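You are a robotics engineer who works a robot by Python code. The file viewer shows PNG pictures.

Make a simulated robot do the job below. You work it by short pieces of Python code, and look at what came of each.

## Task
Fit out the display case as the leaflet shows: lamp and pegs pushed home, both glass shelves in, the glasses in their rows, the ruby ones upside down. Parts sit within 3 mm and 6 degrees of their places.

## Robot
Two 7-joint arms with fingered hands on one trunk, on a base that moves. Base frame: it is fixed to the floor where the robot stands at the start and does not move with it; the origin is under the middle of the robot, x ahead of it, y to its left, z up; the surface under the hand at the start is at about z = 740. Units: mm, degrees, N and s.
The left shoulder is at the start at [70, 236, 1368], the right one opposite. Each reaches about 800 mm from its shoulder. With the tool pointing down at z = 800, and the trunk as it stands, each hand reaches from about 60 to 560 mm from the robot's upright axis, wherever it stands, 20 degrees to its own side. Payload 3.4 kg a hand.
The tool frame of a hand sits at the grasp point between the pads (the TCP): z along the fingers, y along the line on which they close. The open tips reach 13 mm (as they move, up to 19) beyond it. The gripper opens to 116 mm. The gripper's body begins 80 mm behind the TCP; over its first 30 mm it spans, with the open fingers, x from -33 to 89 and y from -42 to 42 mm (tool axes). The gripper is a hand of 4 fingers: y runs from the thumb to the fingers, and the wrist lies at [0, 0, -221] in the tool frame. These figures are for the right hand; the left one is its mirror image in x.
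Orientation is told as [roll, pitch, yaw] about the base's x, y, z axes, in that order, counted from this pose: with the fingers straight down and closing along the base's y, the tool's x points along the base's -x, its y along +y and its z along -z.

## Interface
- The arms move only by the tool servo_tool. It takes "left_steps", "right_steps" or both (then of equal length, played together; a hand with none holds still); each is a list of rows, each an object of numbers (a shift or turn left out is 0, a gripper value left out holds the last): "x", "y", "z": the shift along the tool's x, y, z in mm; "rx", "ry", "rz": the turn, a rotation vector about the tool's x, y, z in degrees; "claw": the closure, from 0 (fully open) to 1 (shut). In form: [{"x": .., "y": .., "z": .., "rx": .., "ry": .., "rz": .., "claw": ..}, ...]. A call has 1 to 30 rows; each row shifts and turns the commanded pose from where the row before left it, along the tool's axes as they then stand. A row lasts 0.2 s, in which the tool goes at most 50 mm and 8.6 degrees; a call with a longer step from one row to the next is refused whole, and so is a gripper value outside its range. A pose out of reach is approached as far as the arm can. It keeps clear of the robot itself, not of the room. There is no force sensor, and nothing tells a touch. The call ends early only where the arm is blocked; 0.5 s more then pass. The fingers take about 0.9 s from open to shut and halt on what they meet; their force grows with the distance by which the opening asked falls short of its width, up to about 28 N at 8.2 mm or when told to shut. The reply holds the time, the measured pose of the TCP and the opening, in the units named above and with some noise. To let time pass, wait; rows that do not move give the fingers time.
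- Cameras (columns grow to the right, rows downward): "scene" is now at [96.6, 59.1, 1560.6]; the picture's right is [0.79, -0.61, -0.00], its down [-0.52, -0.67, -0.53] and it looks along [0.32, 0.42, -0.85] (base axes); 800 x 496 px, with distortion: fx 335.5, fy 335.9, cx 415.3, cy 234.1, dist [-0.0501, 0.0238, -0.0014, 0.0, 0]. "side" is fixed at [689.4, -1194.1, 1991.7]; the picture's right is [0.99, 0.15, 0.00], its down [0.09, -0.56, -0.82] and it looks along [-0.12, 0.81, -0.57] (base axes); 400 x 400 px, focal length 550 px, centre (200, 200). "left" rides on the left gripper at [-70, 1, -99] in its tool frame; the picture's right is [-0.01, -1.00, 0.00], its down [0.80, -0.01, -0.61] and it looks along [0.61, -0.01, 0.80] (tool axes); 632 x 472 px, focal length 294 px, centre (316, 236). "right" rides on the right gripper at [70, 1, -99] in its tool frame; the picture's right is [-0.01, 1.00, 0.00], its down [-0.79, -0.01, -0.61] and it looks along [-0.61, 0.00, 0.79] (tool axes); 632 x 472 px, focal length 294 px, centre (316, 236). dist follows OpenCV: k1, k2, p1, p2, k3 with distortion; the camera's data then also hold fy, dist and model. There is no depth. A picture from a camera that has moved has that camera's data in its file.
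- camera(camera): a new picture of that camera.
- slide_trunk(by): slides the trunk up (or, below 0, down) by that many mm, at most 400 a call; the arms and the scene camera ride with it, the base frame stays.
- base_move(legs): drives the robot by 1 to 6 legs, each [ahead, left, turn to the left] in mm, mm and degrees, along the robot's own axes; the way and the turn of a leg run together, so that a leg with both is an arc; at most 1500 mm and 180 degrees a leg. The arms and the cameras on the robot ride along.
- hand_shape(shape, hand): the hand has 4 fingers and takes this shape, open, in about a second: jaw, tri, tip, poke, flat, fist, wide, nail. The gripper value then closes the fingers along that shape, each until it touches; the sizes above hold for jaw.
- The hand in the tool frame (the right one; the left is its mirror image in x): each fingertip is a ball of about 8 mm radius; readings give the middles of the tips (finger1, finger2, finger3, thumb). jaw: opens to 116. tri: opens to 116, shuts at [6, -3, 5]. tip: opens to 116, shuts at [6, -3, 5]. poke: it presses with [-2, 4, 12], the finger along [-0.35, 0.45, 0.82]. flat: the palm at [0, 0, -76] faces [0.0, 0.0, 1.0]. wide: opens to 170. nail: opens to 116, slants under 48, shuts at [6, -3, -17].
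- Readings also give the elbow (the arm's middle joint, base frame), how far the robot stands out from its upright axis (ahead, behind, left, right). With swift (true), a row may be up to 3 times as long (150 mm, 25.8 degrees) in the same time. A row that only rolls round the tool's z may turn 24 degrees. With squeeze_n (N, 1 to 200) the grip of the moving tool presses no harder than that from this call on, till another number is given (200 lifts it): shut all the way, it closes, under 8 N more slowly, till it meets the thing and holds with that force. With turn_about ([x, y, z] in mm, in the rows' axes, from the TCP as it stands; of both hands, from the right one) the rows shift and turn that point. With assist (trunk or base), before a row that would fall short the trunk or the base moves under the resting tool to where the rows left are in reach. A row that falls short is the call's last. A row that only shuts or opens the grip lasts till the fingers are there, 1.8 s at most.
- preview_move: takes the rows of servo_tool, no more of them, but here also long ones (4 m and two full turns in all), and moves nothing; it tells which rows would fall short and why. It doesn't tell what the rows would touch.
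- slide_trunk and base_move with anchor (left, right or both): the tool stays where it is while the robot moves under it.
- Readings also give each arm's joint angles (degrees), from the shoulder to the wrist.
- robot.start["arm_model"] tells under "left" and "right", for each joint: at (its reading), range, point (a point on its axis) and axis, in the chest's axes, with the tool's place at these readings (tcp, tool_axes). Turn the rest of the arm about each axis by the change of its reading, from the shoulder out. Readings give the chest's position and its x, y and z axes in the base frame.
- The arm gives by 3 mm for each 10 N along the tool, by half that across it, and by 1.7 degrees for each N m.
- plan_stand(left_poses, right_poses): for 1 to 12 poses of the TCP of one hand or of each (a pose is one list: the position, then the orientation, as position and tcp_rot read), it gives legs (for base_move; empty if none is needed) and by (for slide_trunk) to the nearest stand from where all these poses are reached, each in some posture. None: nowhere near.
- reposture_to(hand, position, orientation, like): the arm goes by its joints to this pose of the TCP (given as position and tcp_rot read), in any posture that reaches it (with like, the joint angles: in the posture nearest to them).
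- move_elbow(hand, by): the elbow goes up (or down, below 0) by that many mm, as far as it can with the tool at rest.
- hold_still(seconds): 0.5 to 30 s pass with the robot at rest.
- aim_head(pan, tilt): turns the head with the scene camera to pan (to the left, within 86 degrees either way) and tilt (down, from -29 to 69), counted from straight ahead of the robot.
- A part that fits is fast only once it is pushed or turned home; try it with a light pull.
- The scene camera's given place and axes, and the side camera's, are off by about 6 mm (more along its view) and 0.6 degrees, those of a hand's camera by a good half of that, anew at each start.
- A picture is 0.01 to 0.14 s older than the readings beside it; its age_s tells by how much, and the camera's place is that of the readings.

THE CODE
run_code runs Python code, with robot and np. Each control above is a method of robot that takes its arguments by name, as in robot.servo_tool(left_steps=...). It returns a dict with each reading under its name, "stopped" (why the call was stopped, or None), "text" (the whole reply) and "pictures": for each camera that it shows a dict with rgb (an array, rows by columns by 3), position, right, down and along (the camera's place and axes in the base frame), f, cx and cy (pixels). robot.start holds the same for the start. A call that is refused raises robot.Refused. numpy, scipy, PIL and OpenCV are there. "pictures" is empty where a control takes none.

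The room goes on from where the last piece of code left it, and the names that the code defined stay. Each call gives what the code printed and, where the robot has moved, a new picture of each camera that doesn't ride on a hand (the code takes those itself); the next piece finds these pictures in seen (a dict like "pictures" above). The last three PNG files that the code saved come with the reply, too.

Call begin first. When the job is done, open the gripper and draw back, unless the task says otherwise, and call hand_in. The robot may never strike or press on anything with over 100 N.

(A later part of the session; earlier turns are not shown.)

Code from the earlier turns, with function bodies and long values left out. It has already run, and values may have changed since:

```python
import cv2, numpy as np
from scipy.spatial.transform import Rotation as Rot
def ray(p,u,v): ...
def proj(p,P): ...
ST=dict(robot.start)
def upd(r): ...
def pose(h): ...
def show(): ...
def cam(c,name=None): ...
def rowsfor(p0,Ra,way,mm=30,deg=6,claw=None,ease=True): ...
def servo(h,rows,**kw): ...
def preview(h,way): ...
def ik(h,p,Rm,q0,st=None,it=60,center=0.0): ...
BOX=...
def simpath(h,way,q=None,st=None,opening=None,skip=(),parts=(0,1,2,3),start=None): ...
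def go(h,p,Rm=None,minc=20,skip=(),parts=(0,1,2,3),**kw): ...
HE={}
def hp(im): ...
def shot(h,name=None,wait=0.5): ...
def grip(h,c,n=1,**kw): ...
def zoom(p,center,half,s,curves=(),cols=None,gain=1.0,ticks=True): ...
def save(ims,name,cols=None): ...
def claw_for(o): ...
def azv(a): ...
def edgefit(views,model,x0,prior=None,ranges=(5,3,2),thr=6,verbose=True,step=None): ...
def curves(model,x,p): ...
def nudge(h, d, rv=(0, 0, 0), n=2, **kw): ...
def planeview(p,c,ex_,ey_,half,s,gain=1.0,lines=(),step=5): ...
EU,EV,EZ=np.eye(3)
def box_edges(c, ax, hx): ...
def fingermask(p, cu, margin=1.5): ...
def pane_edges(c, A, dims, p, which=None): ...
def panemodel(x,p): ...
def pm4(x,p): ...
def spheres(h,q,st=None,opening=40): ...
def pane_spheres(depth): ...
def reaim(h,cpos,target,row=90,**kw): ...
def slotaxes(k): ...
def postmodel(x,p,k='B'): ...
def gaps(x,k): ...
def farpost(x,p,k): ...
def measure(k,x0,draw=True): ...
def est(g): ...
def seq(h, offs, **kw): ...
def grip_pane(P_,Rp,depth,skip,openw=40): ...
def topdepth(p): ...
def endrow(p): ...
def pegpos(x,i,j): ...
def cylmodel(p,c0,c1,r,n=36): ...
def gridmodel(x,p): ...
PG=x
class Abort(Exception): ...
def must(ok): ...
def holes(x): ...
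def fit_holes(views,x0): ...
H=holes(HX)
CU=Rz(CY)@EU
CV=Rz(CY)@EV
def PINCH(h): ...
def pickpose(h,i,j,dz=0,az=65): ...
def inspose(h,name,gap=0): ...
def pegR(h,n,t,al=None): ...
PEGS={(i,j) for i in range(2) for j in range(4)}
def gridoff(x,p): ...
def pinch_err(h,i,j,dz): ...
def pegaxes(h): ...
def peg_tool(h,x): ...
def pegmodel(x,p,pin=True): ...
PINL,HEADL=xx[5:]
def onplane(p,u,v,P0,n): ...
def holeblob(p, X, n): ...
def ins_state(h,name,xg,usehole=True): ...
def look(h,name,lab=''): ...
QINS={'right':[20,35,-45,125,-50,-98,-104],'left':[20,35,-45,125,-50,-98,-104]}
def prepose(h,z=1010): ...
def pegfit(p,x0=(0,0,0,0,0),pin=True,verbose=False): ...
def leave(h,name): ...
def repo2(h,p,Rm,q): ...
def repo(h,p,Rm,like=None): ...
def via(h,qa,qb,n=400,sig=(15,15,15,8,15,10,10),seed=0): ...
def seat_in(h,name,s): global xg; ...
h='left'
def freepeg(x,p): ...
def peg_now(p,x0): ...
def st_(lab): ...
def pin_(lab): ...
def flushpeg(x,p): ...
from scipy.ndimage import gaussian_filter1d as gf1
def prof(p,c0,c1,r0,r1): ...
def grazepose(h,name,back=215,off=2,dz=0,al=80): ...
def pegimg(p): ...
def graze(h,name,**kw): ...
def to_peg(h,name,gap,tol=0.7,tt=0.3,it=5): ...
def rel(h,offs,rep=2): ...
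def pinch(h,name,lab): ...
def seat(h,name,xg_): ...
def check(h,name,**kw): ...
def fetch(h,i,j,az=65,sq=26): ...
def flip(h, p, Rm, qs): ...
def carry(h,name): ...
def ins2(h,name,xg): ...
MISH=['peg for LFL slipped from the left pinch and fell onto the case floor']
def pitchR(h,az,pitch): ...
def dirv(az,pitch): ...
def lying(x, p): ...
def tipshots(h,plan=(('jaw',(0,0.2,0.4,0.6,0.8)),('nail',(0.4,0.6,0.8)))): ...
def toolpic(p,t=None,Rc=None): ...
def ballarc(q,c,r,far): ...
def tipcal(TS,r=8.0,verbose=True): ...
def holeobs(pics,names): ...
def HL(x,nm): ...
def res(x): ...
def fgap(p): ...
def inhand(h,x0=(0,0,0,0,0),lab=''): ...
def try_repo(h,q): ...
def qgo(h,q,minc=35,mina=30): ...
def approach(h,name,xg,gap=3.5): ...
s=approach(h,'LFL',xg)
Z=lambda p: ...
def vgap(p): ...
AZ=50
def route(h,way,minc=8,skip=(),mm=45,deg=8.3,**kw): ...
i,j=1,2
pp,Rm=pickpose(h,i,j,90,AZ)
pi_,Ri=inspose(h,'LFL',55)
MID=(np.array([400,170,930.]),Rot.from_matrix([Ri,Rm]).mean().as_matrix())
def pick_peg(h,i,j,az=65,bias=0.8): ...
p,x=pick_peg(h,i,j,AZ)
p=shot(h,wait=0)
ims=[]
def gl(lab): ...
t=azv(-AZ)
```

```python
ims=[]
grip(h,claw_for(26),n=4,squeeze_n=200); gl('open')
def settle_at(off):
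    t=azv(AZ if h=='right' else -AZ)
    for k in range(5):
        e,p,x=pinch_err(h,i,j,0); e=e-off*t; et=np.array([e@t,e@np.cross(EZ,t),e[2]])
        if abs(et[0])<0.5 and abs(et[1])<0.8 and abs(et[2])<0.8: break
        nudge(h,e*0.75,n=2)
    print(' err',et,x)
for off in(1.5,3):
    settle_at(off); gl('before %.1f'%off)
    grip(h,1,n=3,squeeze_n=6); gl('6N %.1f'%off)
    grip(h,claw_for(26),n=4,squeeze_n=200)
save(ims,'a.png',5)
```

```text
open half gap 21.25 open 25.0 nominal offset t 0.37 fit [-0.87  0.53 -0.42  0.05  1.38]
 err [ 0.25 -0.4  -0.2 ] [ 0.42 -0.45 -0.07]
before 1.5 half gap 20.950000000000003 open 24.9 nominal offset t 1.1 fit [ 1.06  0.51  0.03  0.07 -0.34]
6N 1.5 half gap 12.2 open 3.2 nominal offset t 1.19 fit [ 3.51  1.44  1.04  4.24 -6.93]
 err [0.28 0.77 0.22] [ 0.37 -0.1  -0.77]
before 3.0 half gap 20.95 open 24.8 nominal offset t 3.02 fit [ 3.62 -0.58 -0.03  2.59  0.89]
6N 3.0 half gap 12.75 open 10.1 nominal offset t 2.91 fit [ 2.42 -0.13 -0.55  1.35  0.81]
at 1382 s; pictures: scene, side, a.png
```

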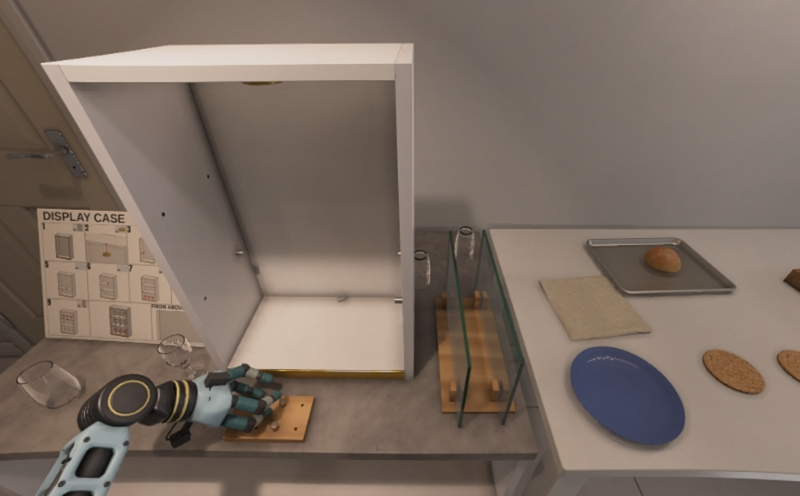

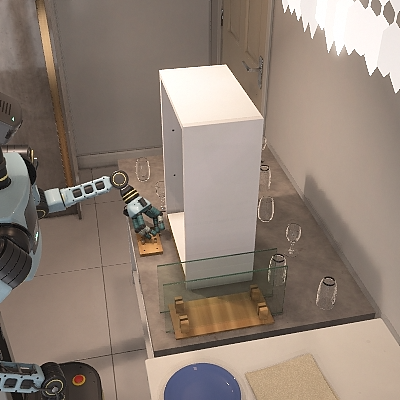

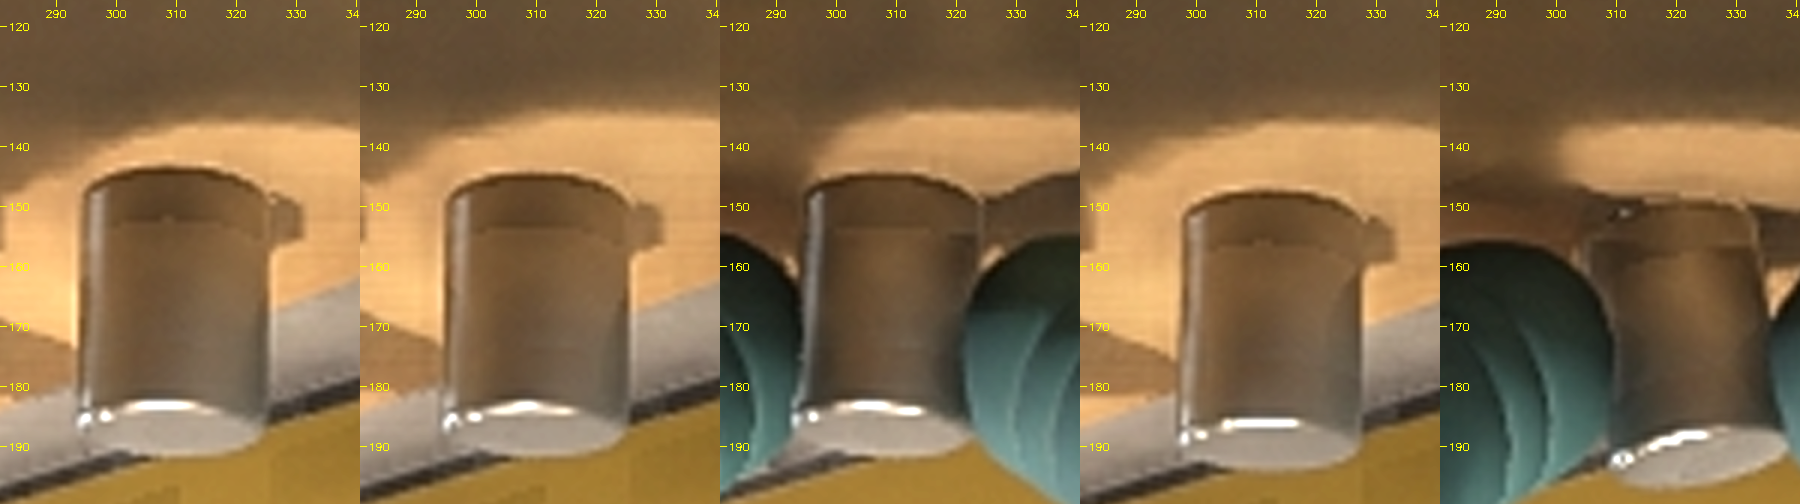

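```python
nudge(h,(0,0,25),n=3); nudge(h,(-15,15,20),n=3); p=shot(h)
x=edgefit([p],gridoff,[0,0,0],prior=[3,3,3],ranges=(5,3,2))
sc=cam('scene')
save([zoom(p,(316,130),(200,125),3,curves(gridoff,x,p),gain=1.2),zoom(sc,(270,400),(50,45),8,gain=1.2)],'a.png',2)
```

```text
edgefit [-0.48  1.63 -0.5 ] n 197 med 0.25 inl 0.84
at 1385 s; pictures: scene, side
```

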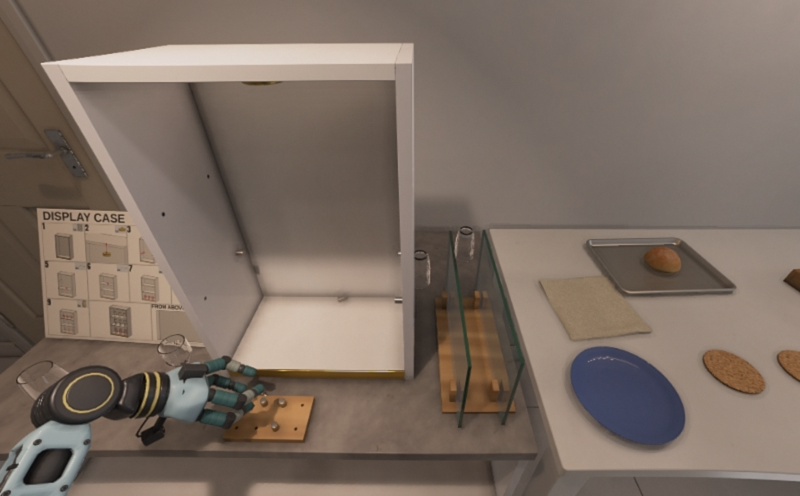

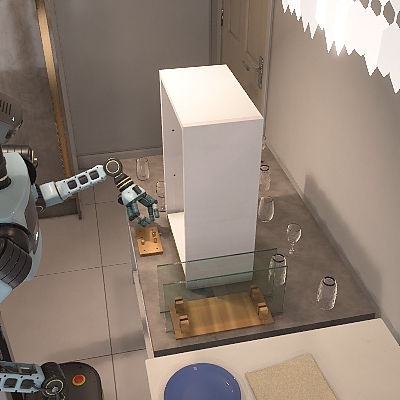

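```python
save([zoom(p,(316,130),(200,125),3,curves(gridoff,x,p),gain=1.2)],'a.png'); save([zoom(sc,(270,400),(50,45),8,gain=1.2)],'b.png')
```

```text
at 1385 s; pictures: a.png, b.png
```

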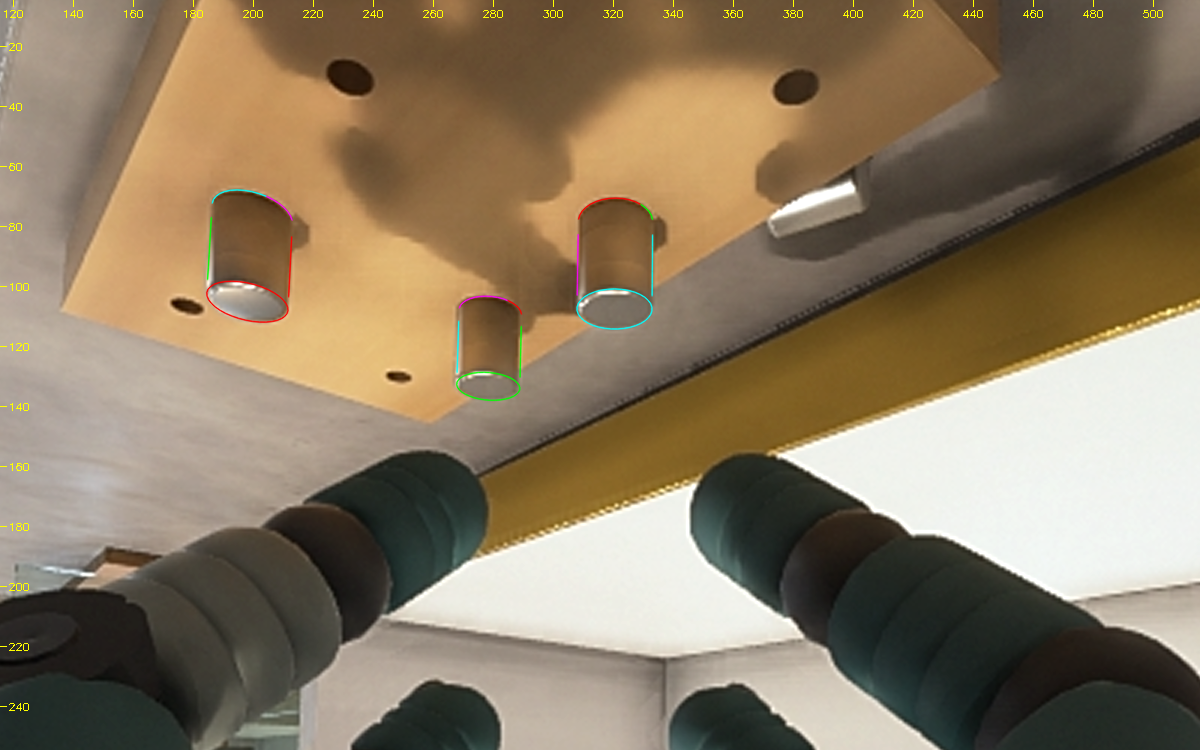

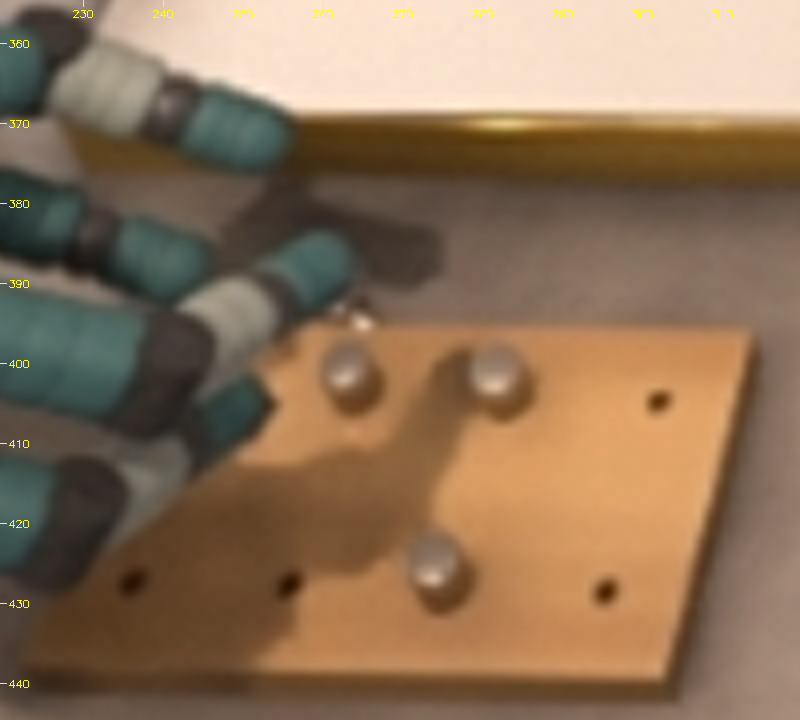

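```python
ims=[]
must(go(h,*pickpose(h,i,j,14,AZ),mm=20,minc=5,skip=('block','loosepeg2'),quiet=True))
e,p,x=pinch_err(h,i,j,0); nudge(h,e+[0,0,4]-1.3*t,n=3)
settle_at(1.3)
servo(h,[{'claw':claw_for(16)},{},{}]); grip(h,1,n=3,squeeze_n=8); gl('8N')
save(ims,'a.png',5)
```

```text
err [-1.14 -0.09 -0.2 ] [-0.26  1.74 -0.64]
8N half gap 11.35 open 6.0 nominal offset t 2.56 fit [2.24 0.2  0.38 0.36 1.47]
at 1397 s; pictures: scene, side, a.png
```

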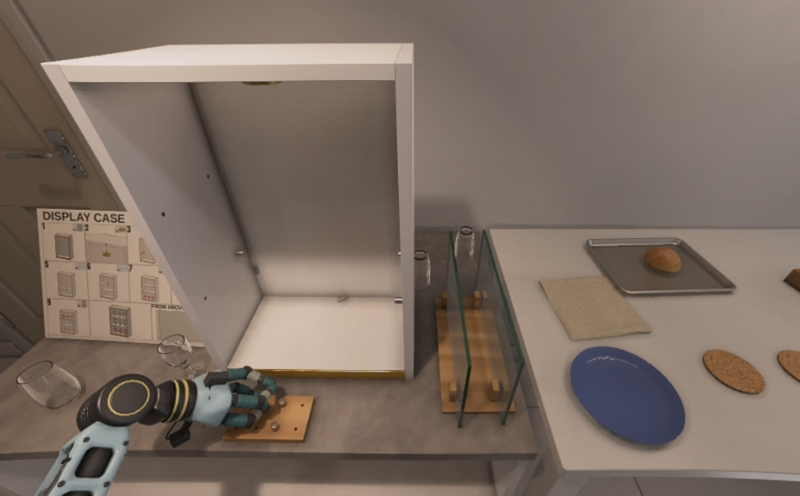

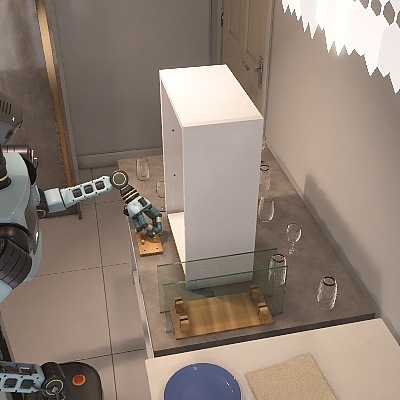

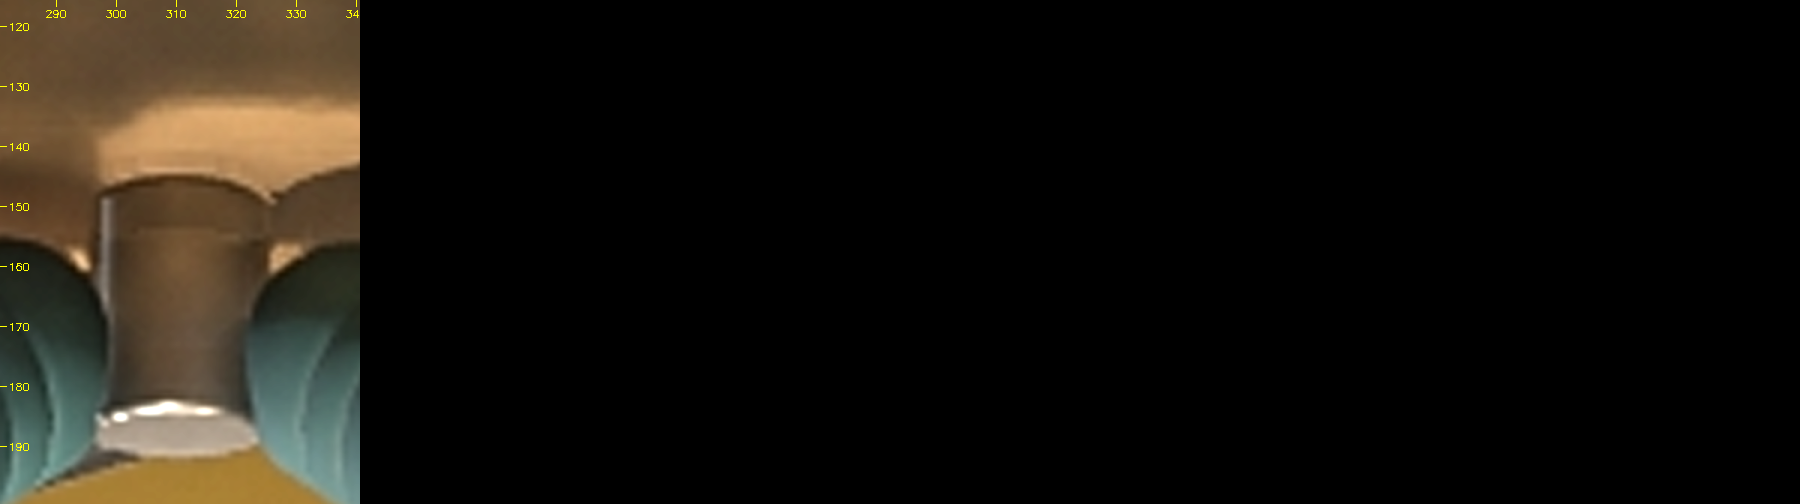

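```python
def regrip(dt,dy=0,sq=8):
    grip(h,claw_for(22),n=4,squeeze_n=200); nudge(h,dt*t+dy*np.cross(EZ,t),n=2)
    servo(h,[{'claw':claw_for(16)},{},{}]); grip(h,1,n=3,squeeze_n=sq); return gl('regrip')
regrip(1.4)
save(ims[-2:],'a.png',2)
```

```text
regrip half gap 12.0 open 10.0 nominal offset t 0.97 fit [ 2.14 -0.83  0.19  3.16 -0.45]
at 1402 s; pictures: scene, side, a.png
```

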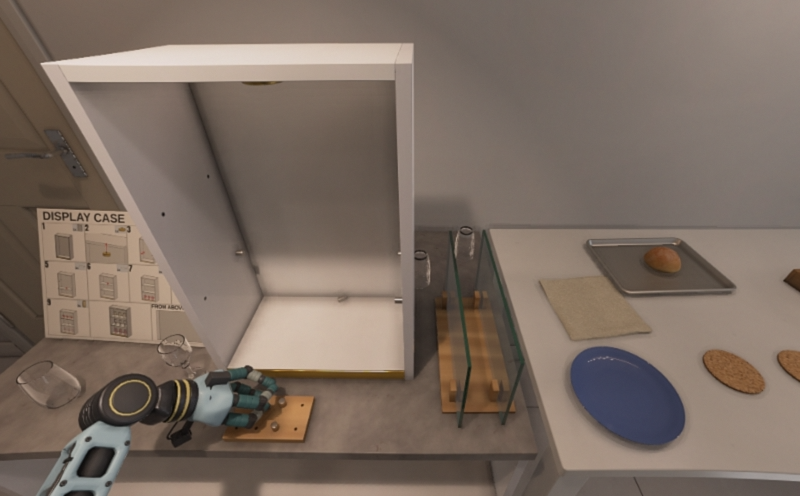

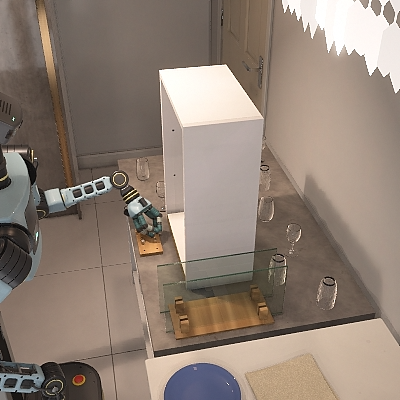

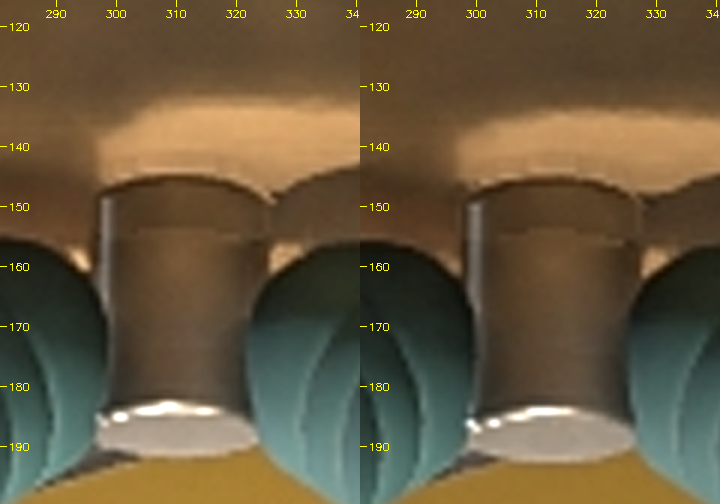

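```python
regrip(0.6)
save(ims[-2:],'a.png',2)
```

```text
regrip half gap 11.25 open 10.3 nominal offset t 1.19 fit [ 3.37 -0.2   0.74  1.71  0.01]
at 1407 s; pictures: scene, side, a.png
```

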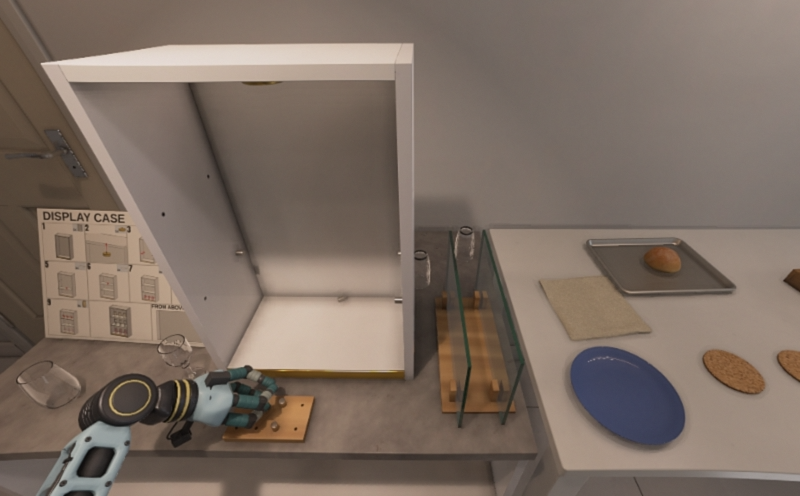

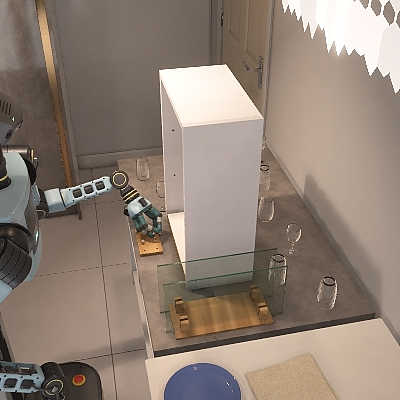

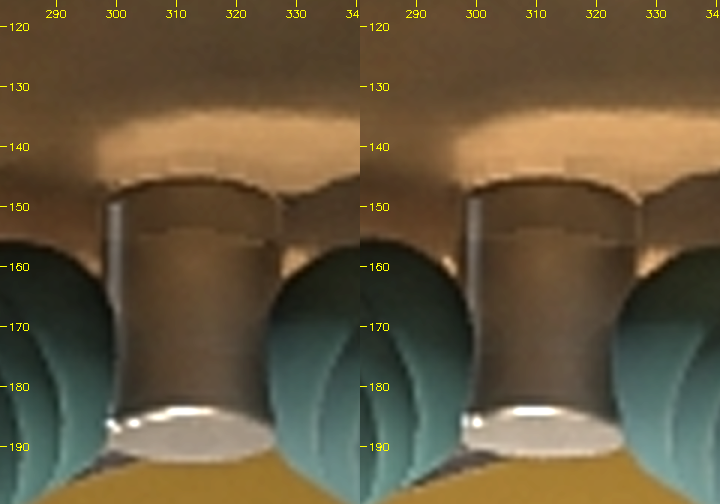

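```python
regrip(1.0)
save(ims[-2:],'a.png',2)
```

```text
regrip half gap 11.25 open 4.9 nominal offset t 0.3 fit [ 1.71  0.17  1.41 10.89  0.7 ]
at 1413 s; pictures: scene, side, a.png
```

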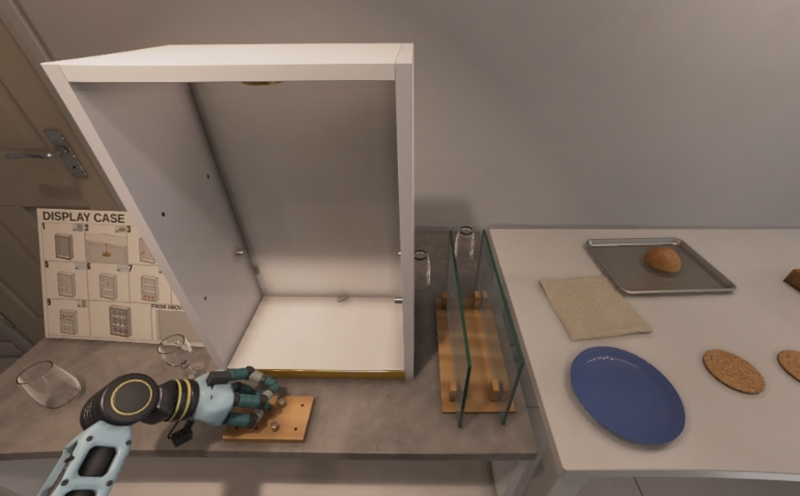

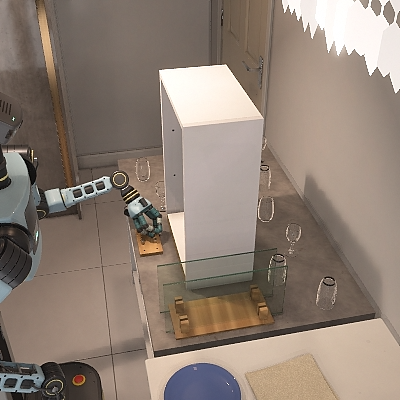

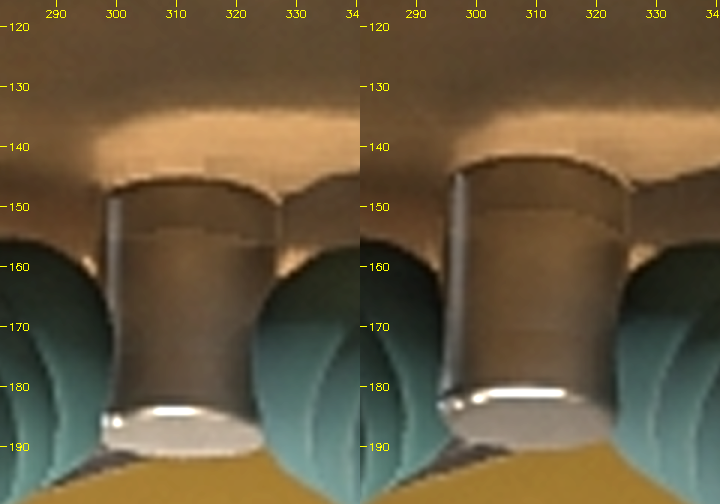

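```python
def vg_prof(im,c0,s):
    # im: rows x cols x 3 strip, c0: column of pinch centre, s: px per camera px
    a=im.astype(np.float32).mean(0); g=gf1(a[:,1]-a[:,0],0.5*s); d=np.gradient(g); out=[]
    for sg in(-1,1):
        idx=np.arange(int(c0+sg*6*s),int(c0+sg*22*s),sg); v=d[idx]*sg; k=v.argmax()
        w=np.clip(v[max(0,k-int(1.5*s)):k+int(1.5*s)+1],0,None)**2; out.append((idx[max(0,k-int(1.5*s)):k+int(1.5*s)+1]*w).sum()/w.sum())
    return (out[1]-out[0])/s,(out[0]+out[1])/2/s
def vgap(p):
    c=proj(toolpic(p),PINCH(p['h'])); z=zoom(p,c,(30,4),6,ticks=False); w,m=vg_prof(z[12:],180,6); return w*((PINCH(p['h'])-HE[p['h']][0])@HE[p['h']][1][:,2])/113.0,m-30
print(proj(toolpic(p),PINCH(h)),(PINCH(h)-HE[h][0])@HE[h][1][:,2])
for im in ims: print(vg_prof(im[(175-116)*6:(181-116)*6],180,6))
print(vgap(s['p']))
```

```text
[310.96 175.44] 111.37848610508874
(np.float64(23.423101410870483), np.float64(29.30733110020829))
(np.float64(25.238494716961142), np.float64(31.80066843830461))
(np.float64(23.47222027697128), np.float64(30.114712621785838))
(np.float64(28.953069580495523), np.float64(27.8285580203128))
(np.float64(26.521186338626144), np.float64(0.841427608374989))
at 1413 s; pictures: none, as the robot has not moved
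```

```python
def centre_grip(h,t,lo=25.6,hi=27.7,sq=10,first=0.0,nmax=10):
    dt=first; log=[]
    for k in range(nmax):
        grip(h,claw_for(21),n=4,squeeze_n=200)
        p=shot(h,wait=0); x=edgefit([p],pegmodel,[0.5,0,0,0,0],prior=[.3,2,2,1,1],ranges=(4,2),thr=4,verbose=False)
        n_,t_,y_=pegaxes(h); y0=-0.3 if h=='left' else -0.3
        d=dt*t+(p['R']@y_)*(x[1]-y0)*(0.7 if abs(x[1]-y0)>0.5 else 0)+(p['R']@n_)*x[2]*(0.7 if abs(x[2])>0.8 else 0)
        if np.linalg.norm(d)>0.05: nudge(h,d,n=2)
        servo(h,[{'claw':claw_for(15.5)},{}]); grip(h,1,n=2,squeeze_n=sq); p=shot(h,wait=0); w,m=vgap(p); T=p['tips']
        print(' try',k,'dt',round(dt,2),'pre y,n',x[1:3],'vgap %.1f mid %.1f'%(w,m),'half',(T[0,1]-T[3,1])/2,'open',ST[h+'_opening'])
        if lo<=w<=hi: ims.append(zoom(p,(311,158),(30,42),5,gain=1.3)); return True
        dt=0.45 if w<lo else -0.45
        if w<22: dt=1.0
    return False
ims=[]
print(centre_grip(h,t,first=-0.5)); save(ims or [np.zeros((9,9,3),np.uint8)],'a.png')
```

```text
try 0 dt -0.5 pre y,n [0.4  0.47] vgap 27.1 mid 1.8 half 11.5 open 10.8
True
at 1417 s; pictures: scene, side, a.png
```

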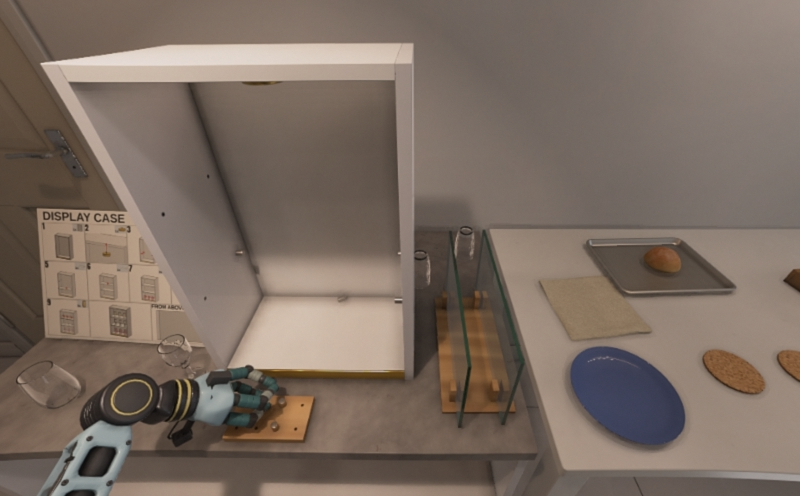

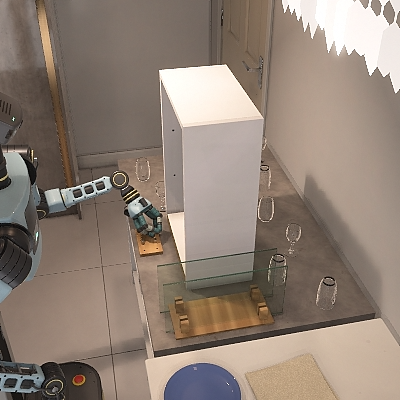

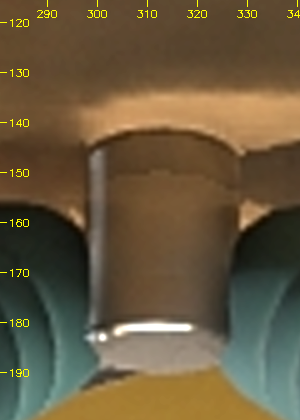

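```python
ims=[]
def ih(lab,x0=(0,0,0,0,0)):
    p=shot(h,wait=0); x=edgefit([p],pegmodel,x0,prior=[1,1,1,3,3],ranges=(4,2,2),thr=4,verbose=False); T=p['tips']
    print('  ',lab,'t',ST['t'],'vgap %.1f mid %.1f'%vgap(p),'half',(T[0,1]-T[3,1])/2,'xg',x); ims.append(zoom(p,(311,158),(30,42),5,gain=1.3)); return x,p
nudge(h,(0,0,12),n=3); ih('lifted')
servo(h,[{},{}],squeeze_n=20); xg,p=ih('20N')
save(ims,'a.png',2)
```

```text
lifted t 1418.1 vgap 27.2 mid 2.1 half 10.899999999999999 xg [-2.14 -0.51 -0.05 -0.43 -0.23]
   20N t 1418.7 vgap 26.9 mid 2.3 half 11.0 xg [-2.49 -0.71 -0.2  -0.46 -0.15]
at 1419 s; pictures: scene, side, a.png
```

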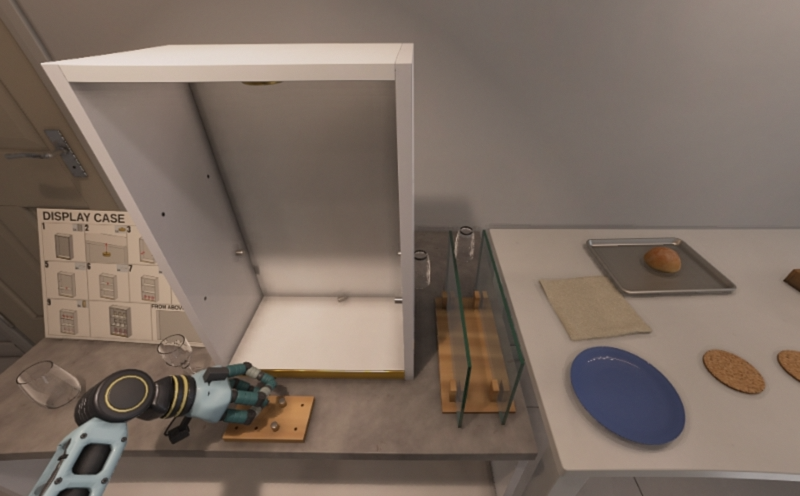

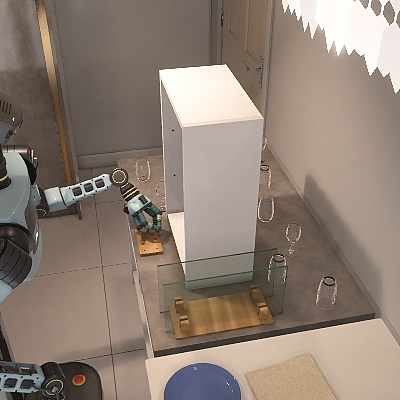

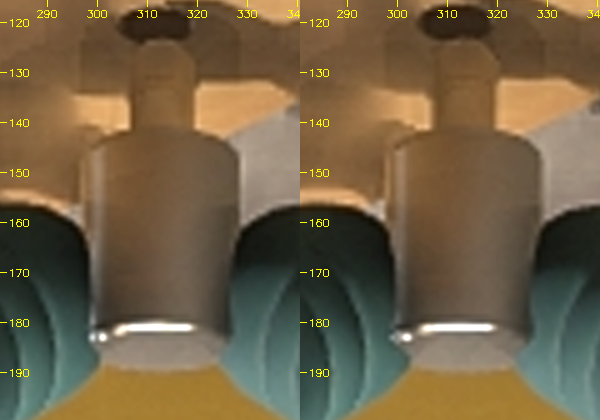

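```python
upd(robot.hold_still(seconds=3)); ih('3s'); upd(robot.hold_still(seconds=3)); xg,p=ih('6s')
save(ims,'a.png',4)
```

```text
3s t 1421.7 vgap 26.4 mid 2.2 half 10.1 xg [-2.47 -0.56 -0.19 -0.3  -0.32]
   6s t 1424.7 vgap 26.2 mid 2.4 half 10.1 xg [-2.51 -0.64 -0.19 -0.1  -0.2 ]
at 1425 s; pictures: scene, side, a.png
```

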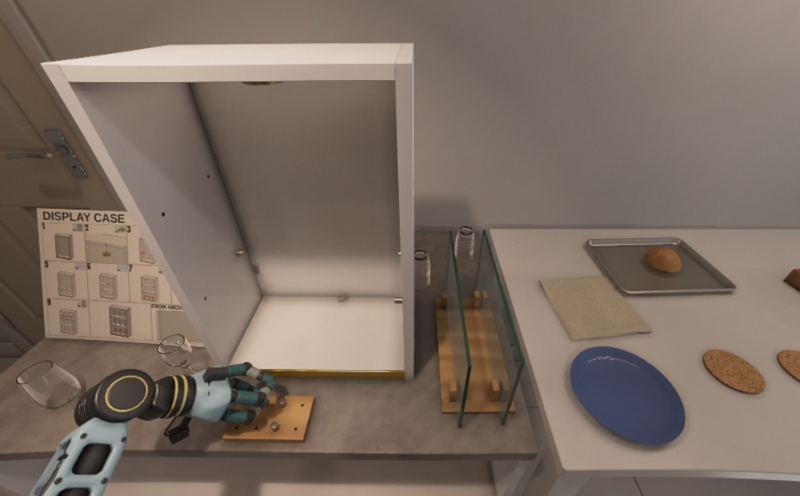

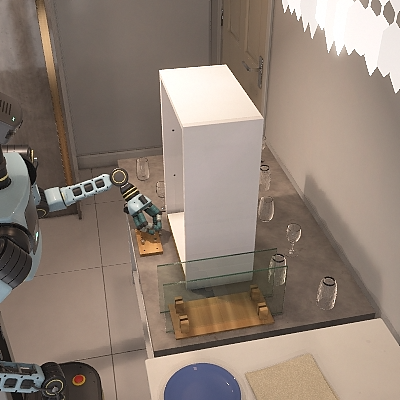

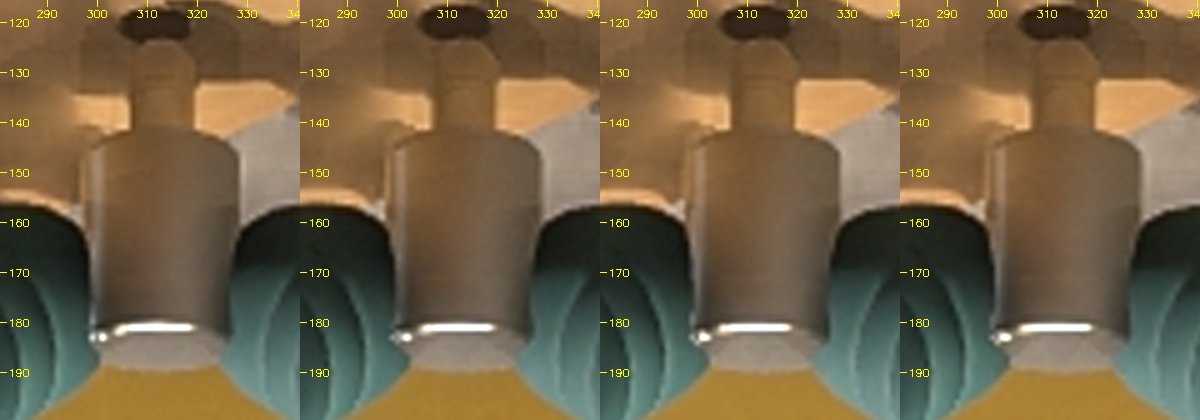

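```python
PEGS.discard((1,2)); ims=[]; name='LFL'; n=CV
def ins2(h,name,xg):
    n=CV if name[0]=='L' else -CV; p=shot(h,wait=0)
    x2=edgefit([p],lambda x,p:pegmodel(x,p,True),xg,prior=[.01,.7,.7,.01,2],ranges=(3,2),thr=4,verbose=False)
    s,a=peg_tool(h,x2); s=p['tcp']+p['R']@s; a=p['R']@a; tip=s+PINL*a; X=H[name].copy(); b=holeblob(p,X,n); corr=None
    if b:
        o,d=ray(p,*b); Y=o+d*((X-o)@CU)/(d@CU); corr=np.array([(Y-X)[2],(Y-X)@n]); X=Y
    e=X-tip
    return dict(p=p,xg=x2,e=np.array([e@CU,e[2],e@n]),corr=corr,n=n,tz=np.degrees(a[2]))
def bring(h,name,xg,i,j,gap=3.5):
    n=CV if name[0]=='L' else -CV; pp,Rm=pickpose(h,i,j,90,AZ); pi_,Ri=inspose(h,name,55); pf,_=inspose(h,name,PINL+9); pf=pf-xg[0]*CU
    way=[(pose(h)[0]+[0,0,25],Rm),(pp,Rm),MID]
    if name[1]=='B' or name[2]=='U': way.append((np.array([440,pi_[1],pi_[2]]),Ri))
    way+=[(pi_-15*CU,Ri),(pf-2*CU,Ri)]
    must(route(h,way,minc=2,skip=('block','loosepeg2'))); return align(h,name,xg,gap)
def align(h,name,xg,gap=3.5):
    n=CV if name[0]=='L' else -CV; cs=[]; ts=[]
    for k in range(6):
        s=ins2(h,name,xg); print(' e(t,z,n)',s['e'],'tilt z',round(s['tz'],1),'xg',s['xg'],'corr z,n',s['corr'],'vgap %.1f'%vgap(s['p'])[0]); e=s['e']
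        if s['corr'] is not None: cs.append(s['corr'])
        if s['corr'] is not None and abs(e[0])<0.7 and abs(e[1])<0.7 and abs(e[2]-gap)<1.5: break
        nudge(h,(e[0]*CU+e[1]*EZ+(e[2]-gap)*n)*(0.7 if k else 1),n=3 if k==0 else 2)
    s['cm']=np.mean(cs,0) if cs else None; ims.append(zoom(s['p'],(311,155),(30,45),6,gain=1.3)); return s
xg=np.array([-2.0,-0.6,0,1.5,0])
s=bring(h,name,xg,1,2); save(ims,'a.png')
```

```text
e(t,z,n) [0.17 0.38 8.42] tilt z -3.1 xg [-2.   -0.83 -0.21  1.5   3.26] corr z,n [ 0.33 -0.43] vgap 27.3
 e(t,z,n) [ 1.96 -2.38  2.94] tilt z 3.9 xg [-2.   -0.19 -0.34  1.5  -3.86] corr z,n [-1.99  0.55] vgap 27.2
 e(t,z,n) [-0.35  0.65  3.05] tilt z 4.0 xg [-2.   -0.11 -0.26  1.5  -3.93] corr z,n [ 0.73 -0.47] vgap 27.5
at 1432 s; pictures: scene, side, a.png
```

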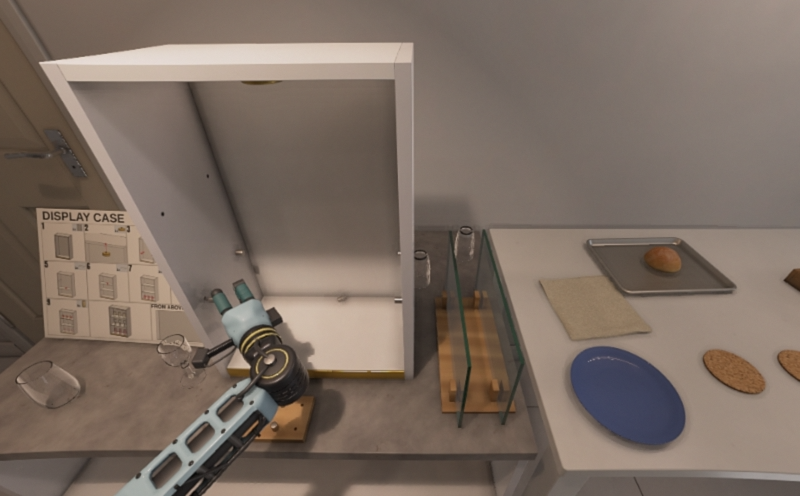

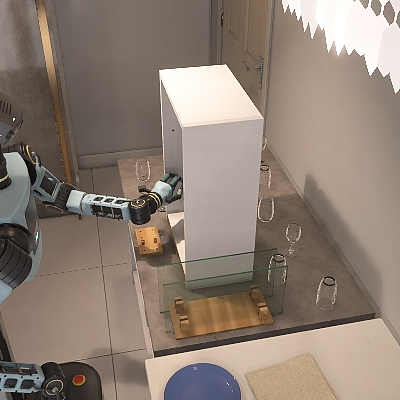

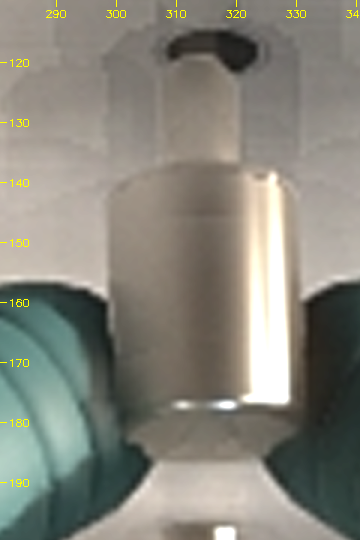

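```python
p=s['p']; print(p['tips'])
for x0 in(-2,-4,-6): x=edgefit([p],pegmodel,[x0,-0.7,0,0,0],prior=[3,1,2,3,3],ranges=(4,2,2),thr=4)
save([zoom(p,(311,158),(50,50),9,gain=1.3),zoom(p,(311,158),(50,50),9,curves(pegmodel,x,p),gain=1.3)],'a.png',2)
```

```text
[[-19.2   8.8   3.2]
 [ 18.9   6.9   1.9]
 [ 19.9  -5.7   1.6]
 [-19.5 -11.8   3.5]]
edgefit [-4.4  -1.49  0.55 -0.93  2.01] n 70 med 0.2 inl 0.9
edgefit [-4.62 -1.52  0.46 -1.17  2.26] n 68 med 0.13 inl 0.87
edgefit [-4.64 -1.55  0.46 -1.31  2.47] n 68 med 0.22 inl 0.85
at 1432 s; pictures: a.png
```

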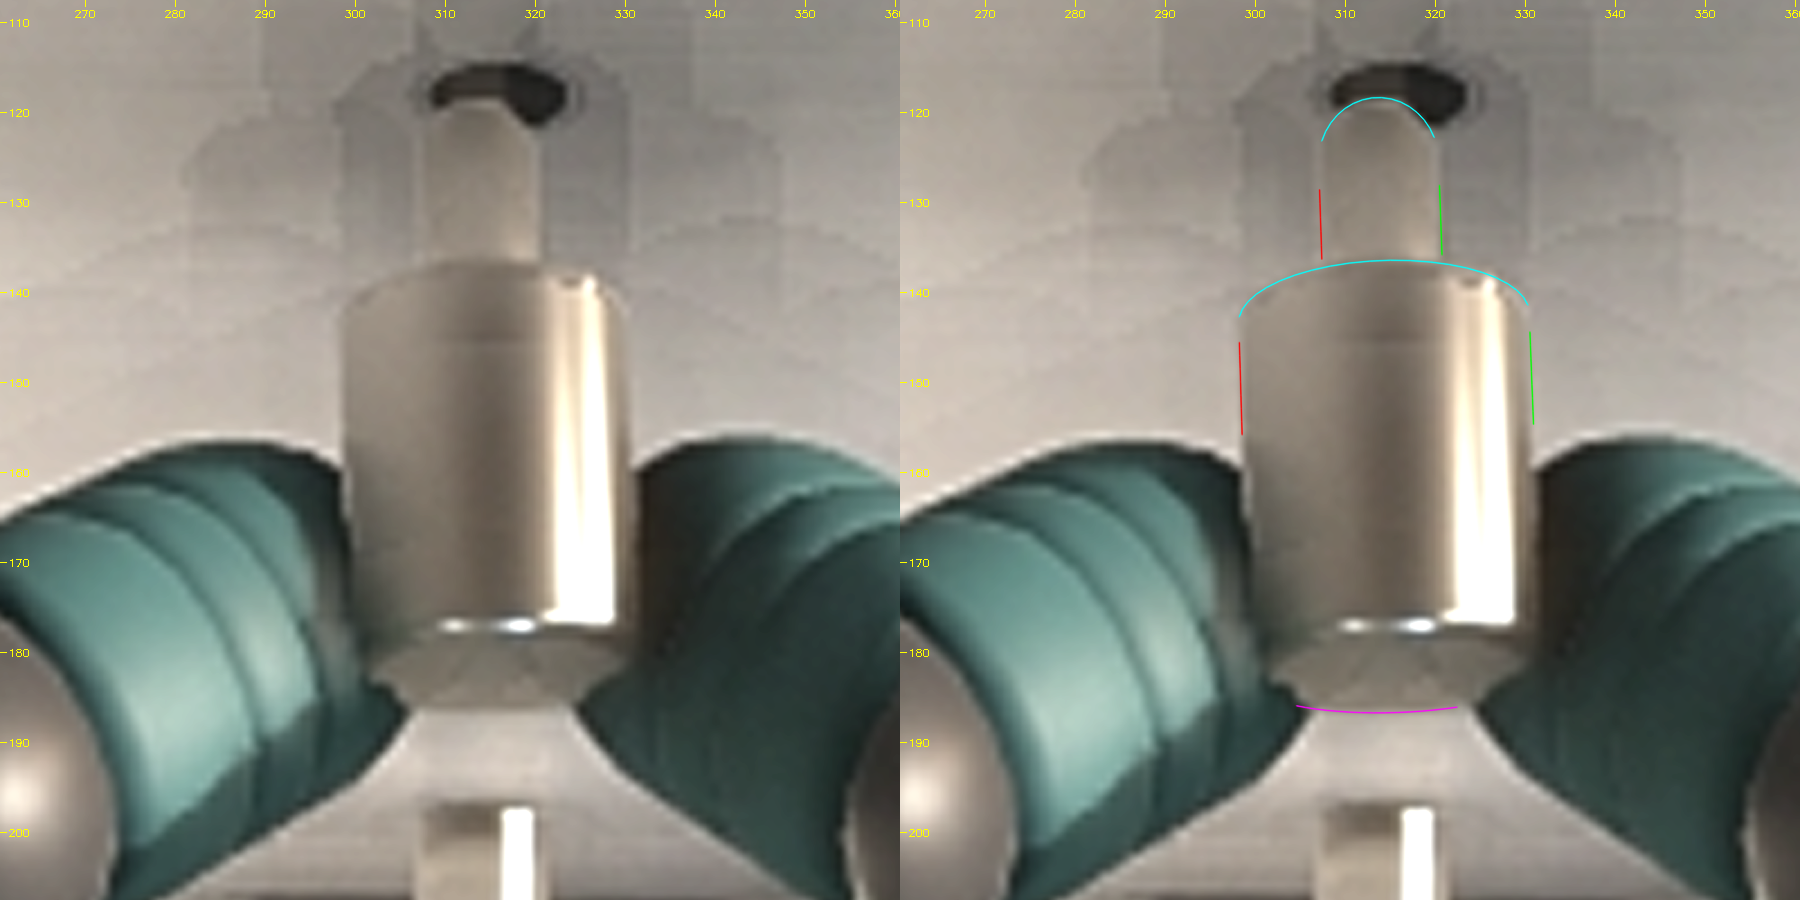

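```python
def enh(p,c=(314,118),half=(22,26),s=14,lo=2,hi=98):
    z=zoom(p,c,half,s,ticks=False).astype(float).mean(2); m=z>np.median(z)*0.7; a,b=np.percentile(z[m],[lo,hi]); g=np.clip((z-a)/(b-a)*255,0,255).astype(np.uint8)
    im=np.dstack([g]*3).copy(); x0,y0=int(round(c[0]))-half[0],int(round(c[1]))-half[1]
    for y in range((y0//5+1)*5,y0+2*half[1],5):
        Y=int((y-y0+0.5)*s); cv2.line(im,(0,Y),(8,Y),(255,255,0),1); cv2.putText(im,str(y),(10,Y+4),0,0.4,(255,0,0),1)
    return im
save([enh(p)],'a.png'); print(holeblob(p,H[name],n))
```

```text
(np.float64(317.0556618819777), np.float64(117.55023923444976))
at 1432 s; pictures: a.png
```

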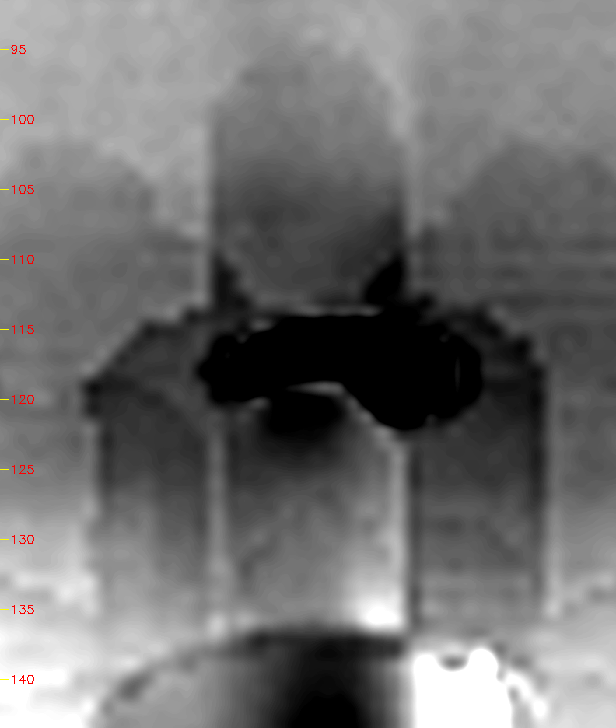

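```python
ims=[]
nudge(h,2.6*CU+0.8*EZ-0.8*n,n=2); p=shot(h,wait=0)
x=edgefit([p],pegmodel,x,prior=[3,1,2,3,3],ranges=(4,2,2),thr=4); pc=p['tcp']+p['R']@PINCH(h)-H[name]; print(pc@CU,pc[2],pc@n)
save([zoom(p,(311,150),(35,52),7,gain=1.3),enh(p)],'a.png',2)
```

```text
edgefit [-5.2  -1.53  0.3  -2.25  2.31] n 69 med 0.2 inl 0.81
3.390183213802046 -1.948926552269313 -22.954892835141255
at 1432 s; pictures: scene, side, a.png
```

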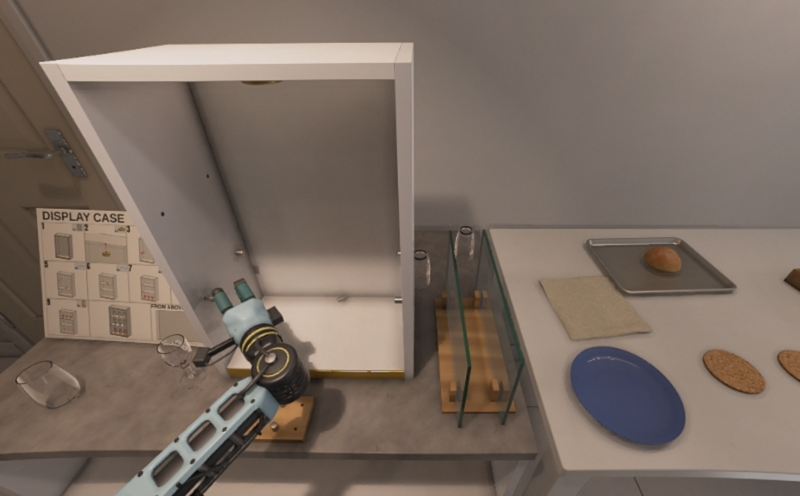

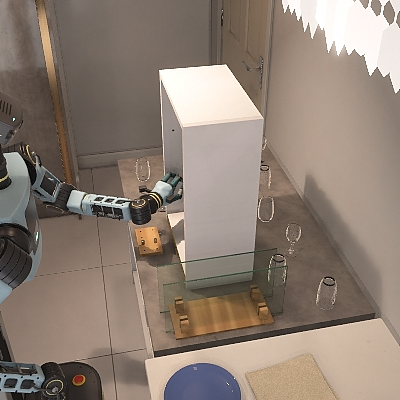

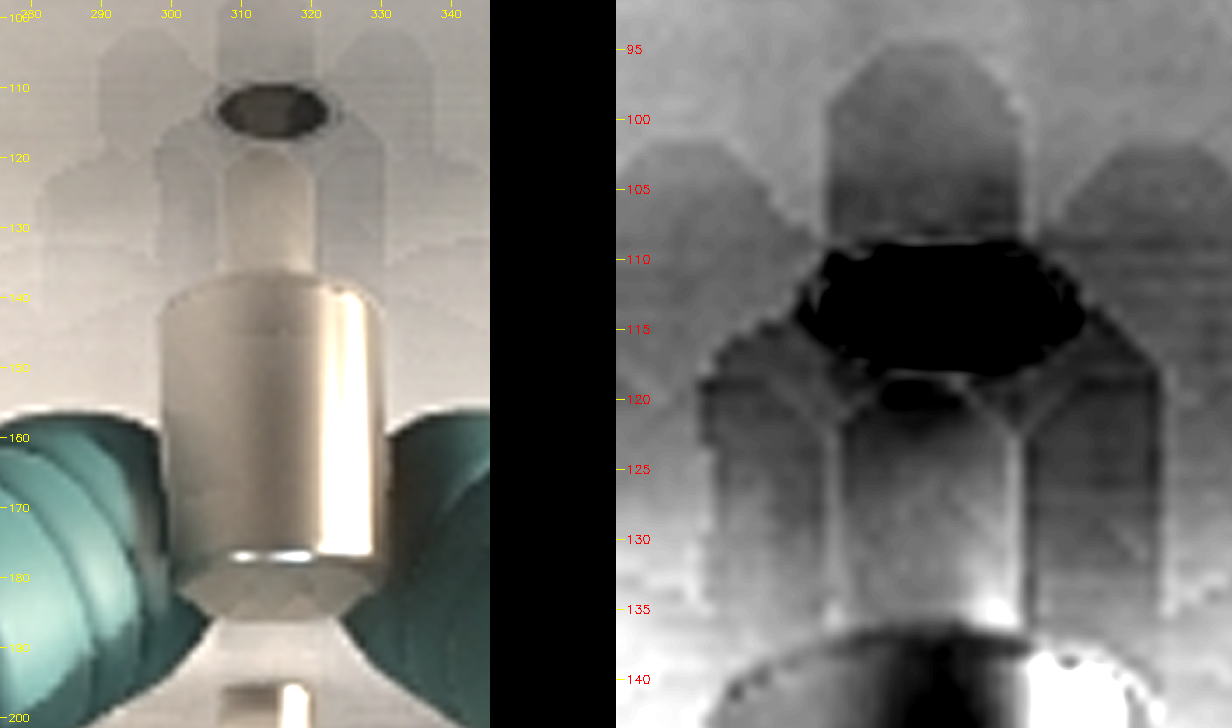

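```python
rel(h,[3.5*n+0.7*CU+0.2*EZ,8.5*n+1.4*CU+0.2*EZ],rep=1); p=shot(h,wait=0)
pc=p['tcp']+p['R']@PINCH(h)-H[name]; print(pc@CU,pc[2],pc@n,p['tips'])
save([zoom(p,(311,150),(35,52),7,gain=1.3)],'a.png')
```

```text
4.697674233701997 0.02923342989458888 -17.340759998465966 [[-19.2   8.8   3.2]
 [ 19.7   6.2   1.9]
 [ 19.9  -5.7   1.6]
 [-19.5 -11.8   3.5]]
at 1433 s; pictures: scene, side, a.png
```

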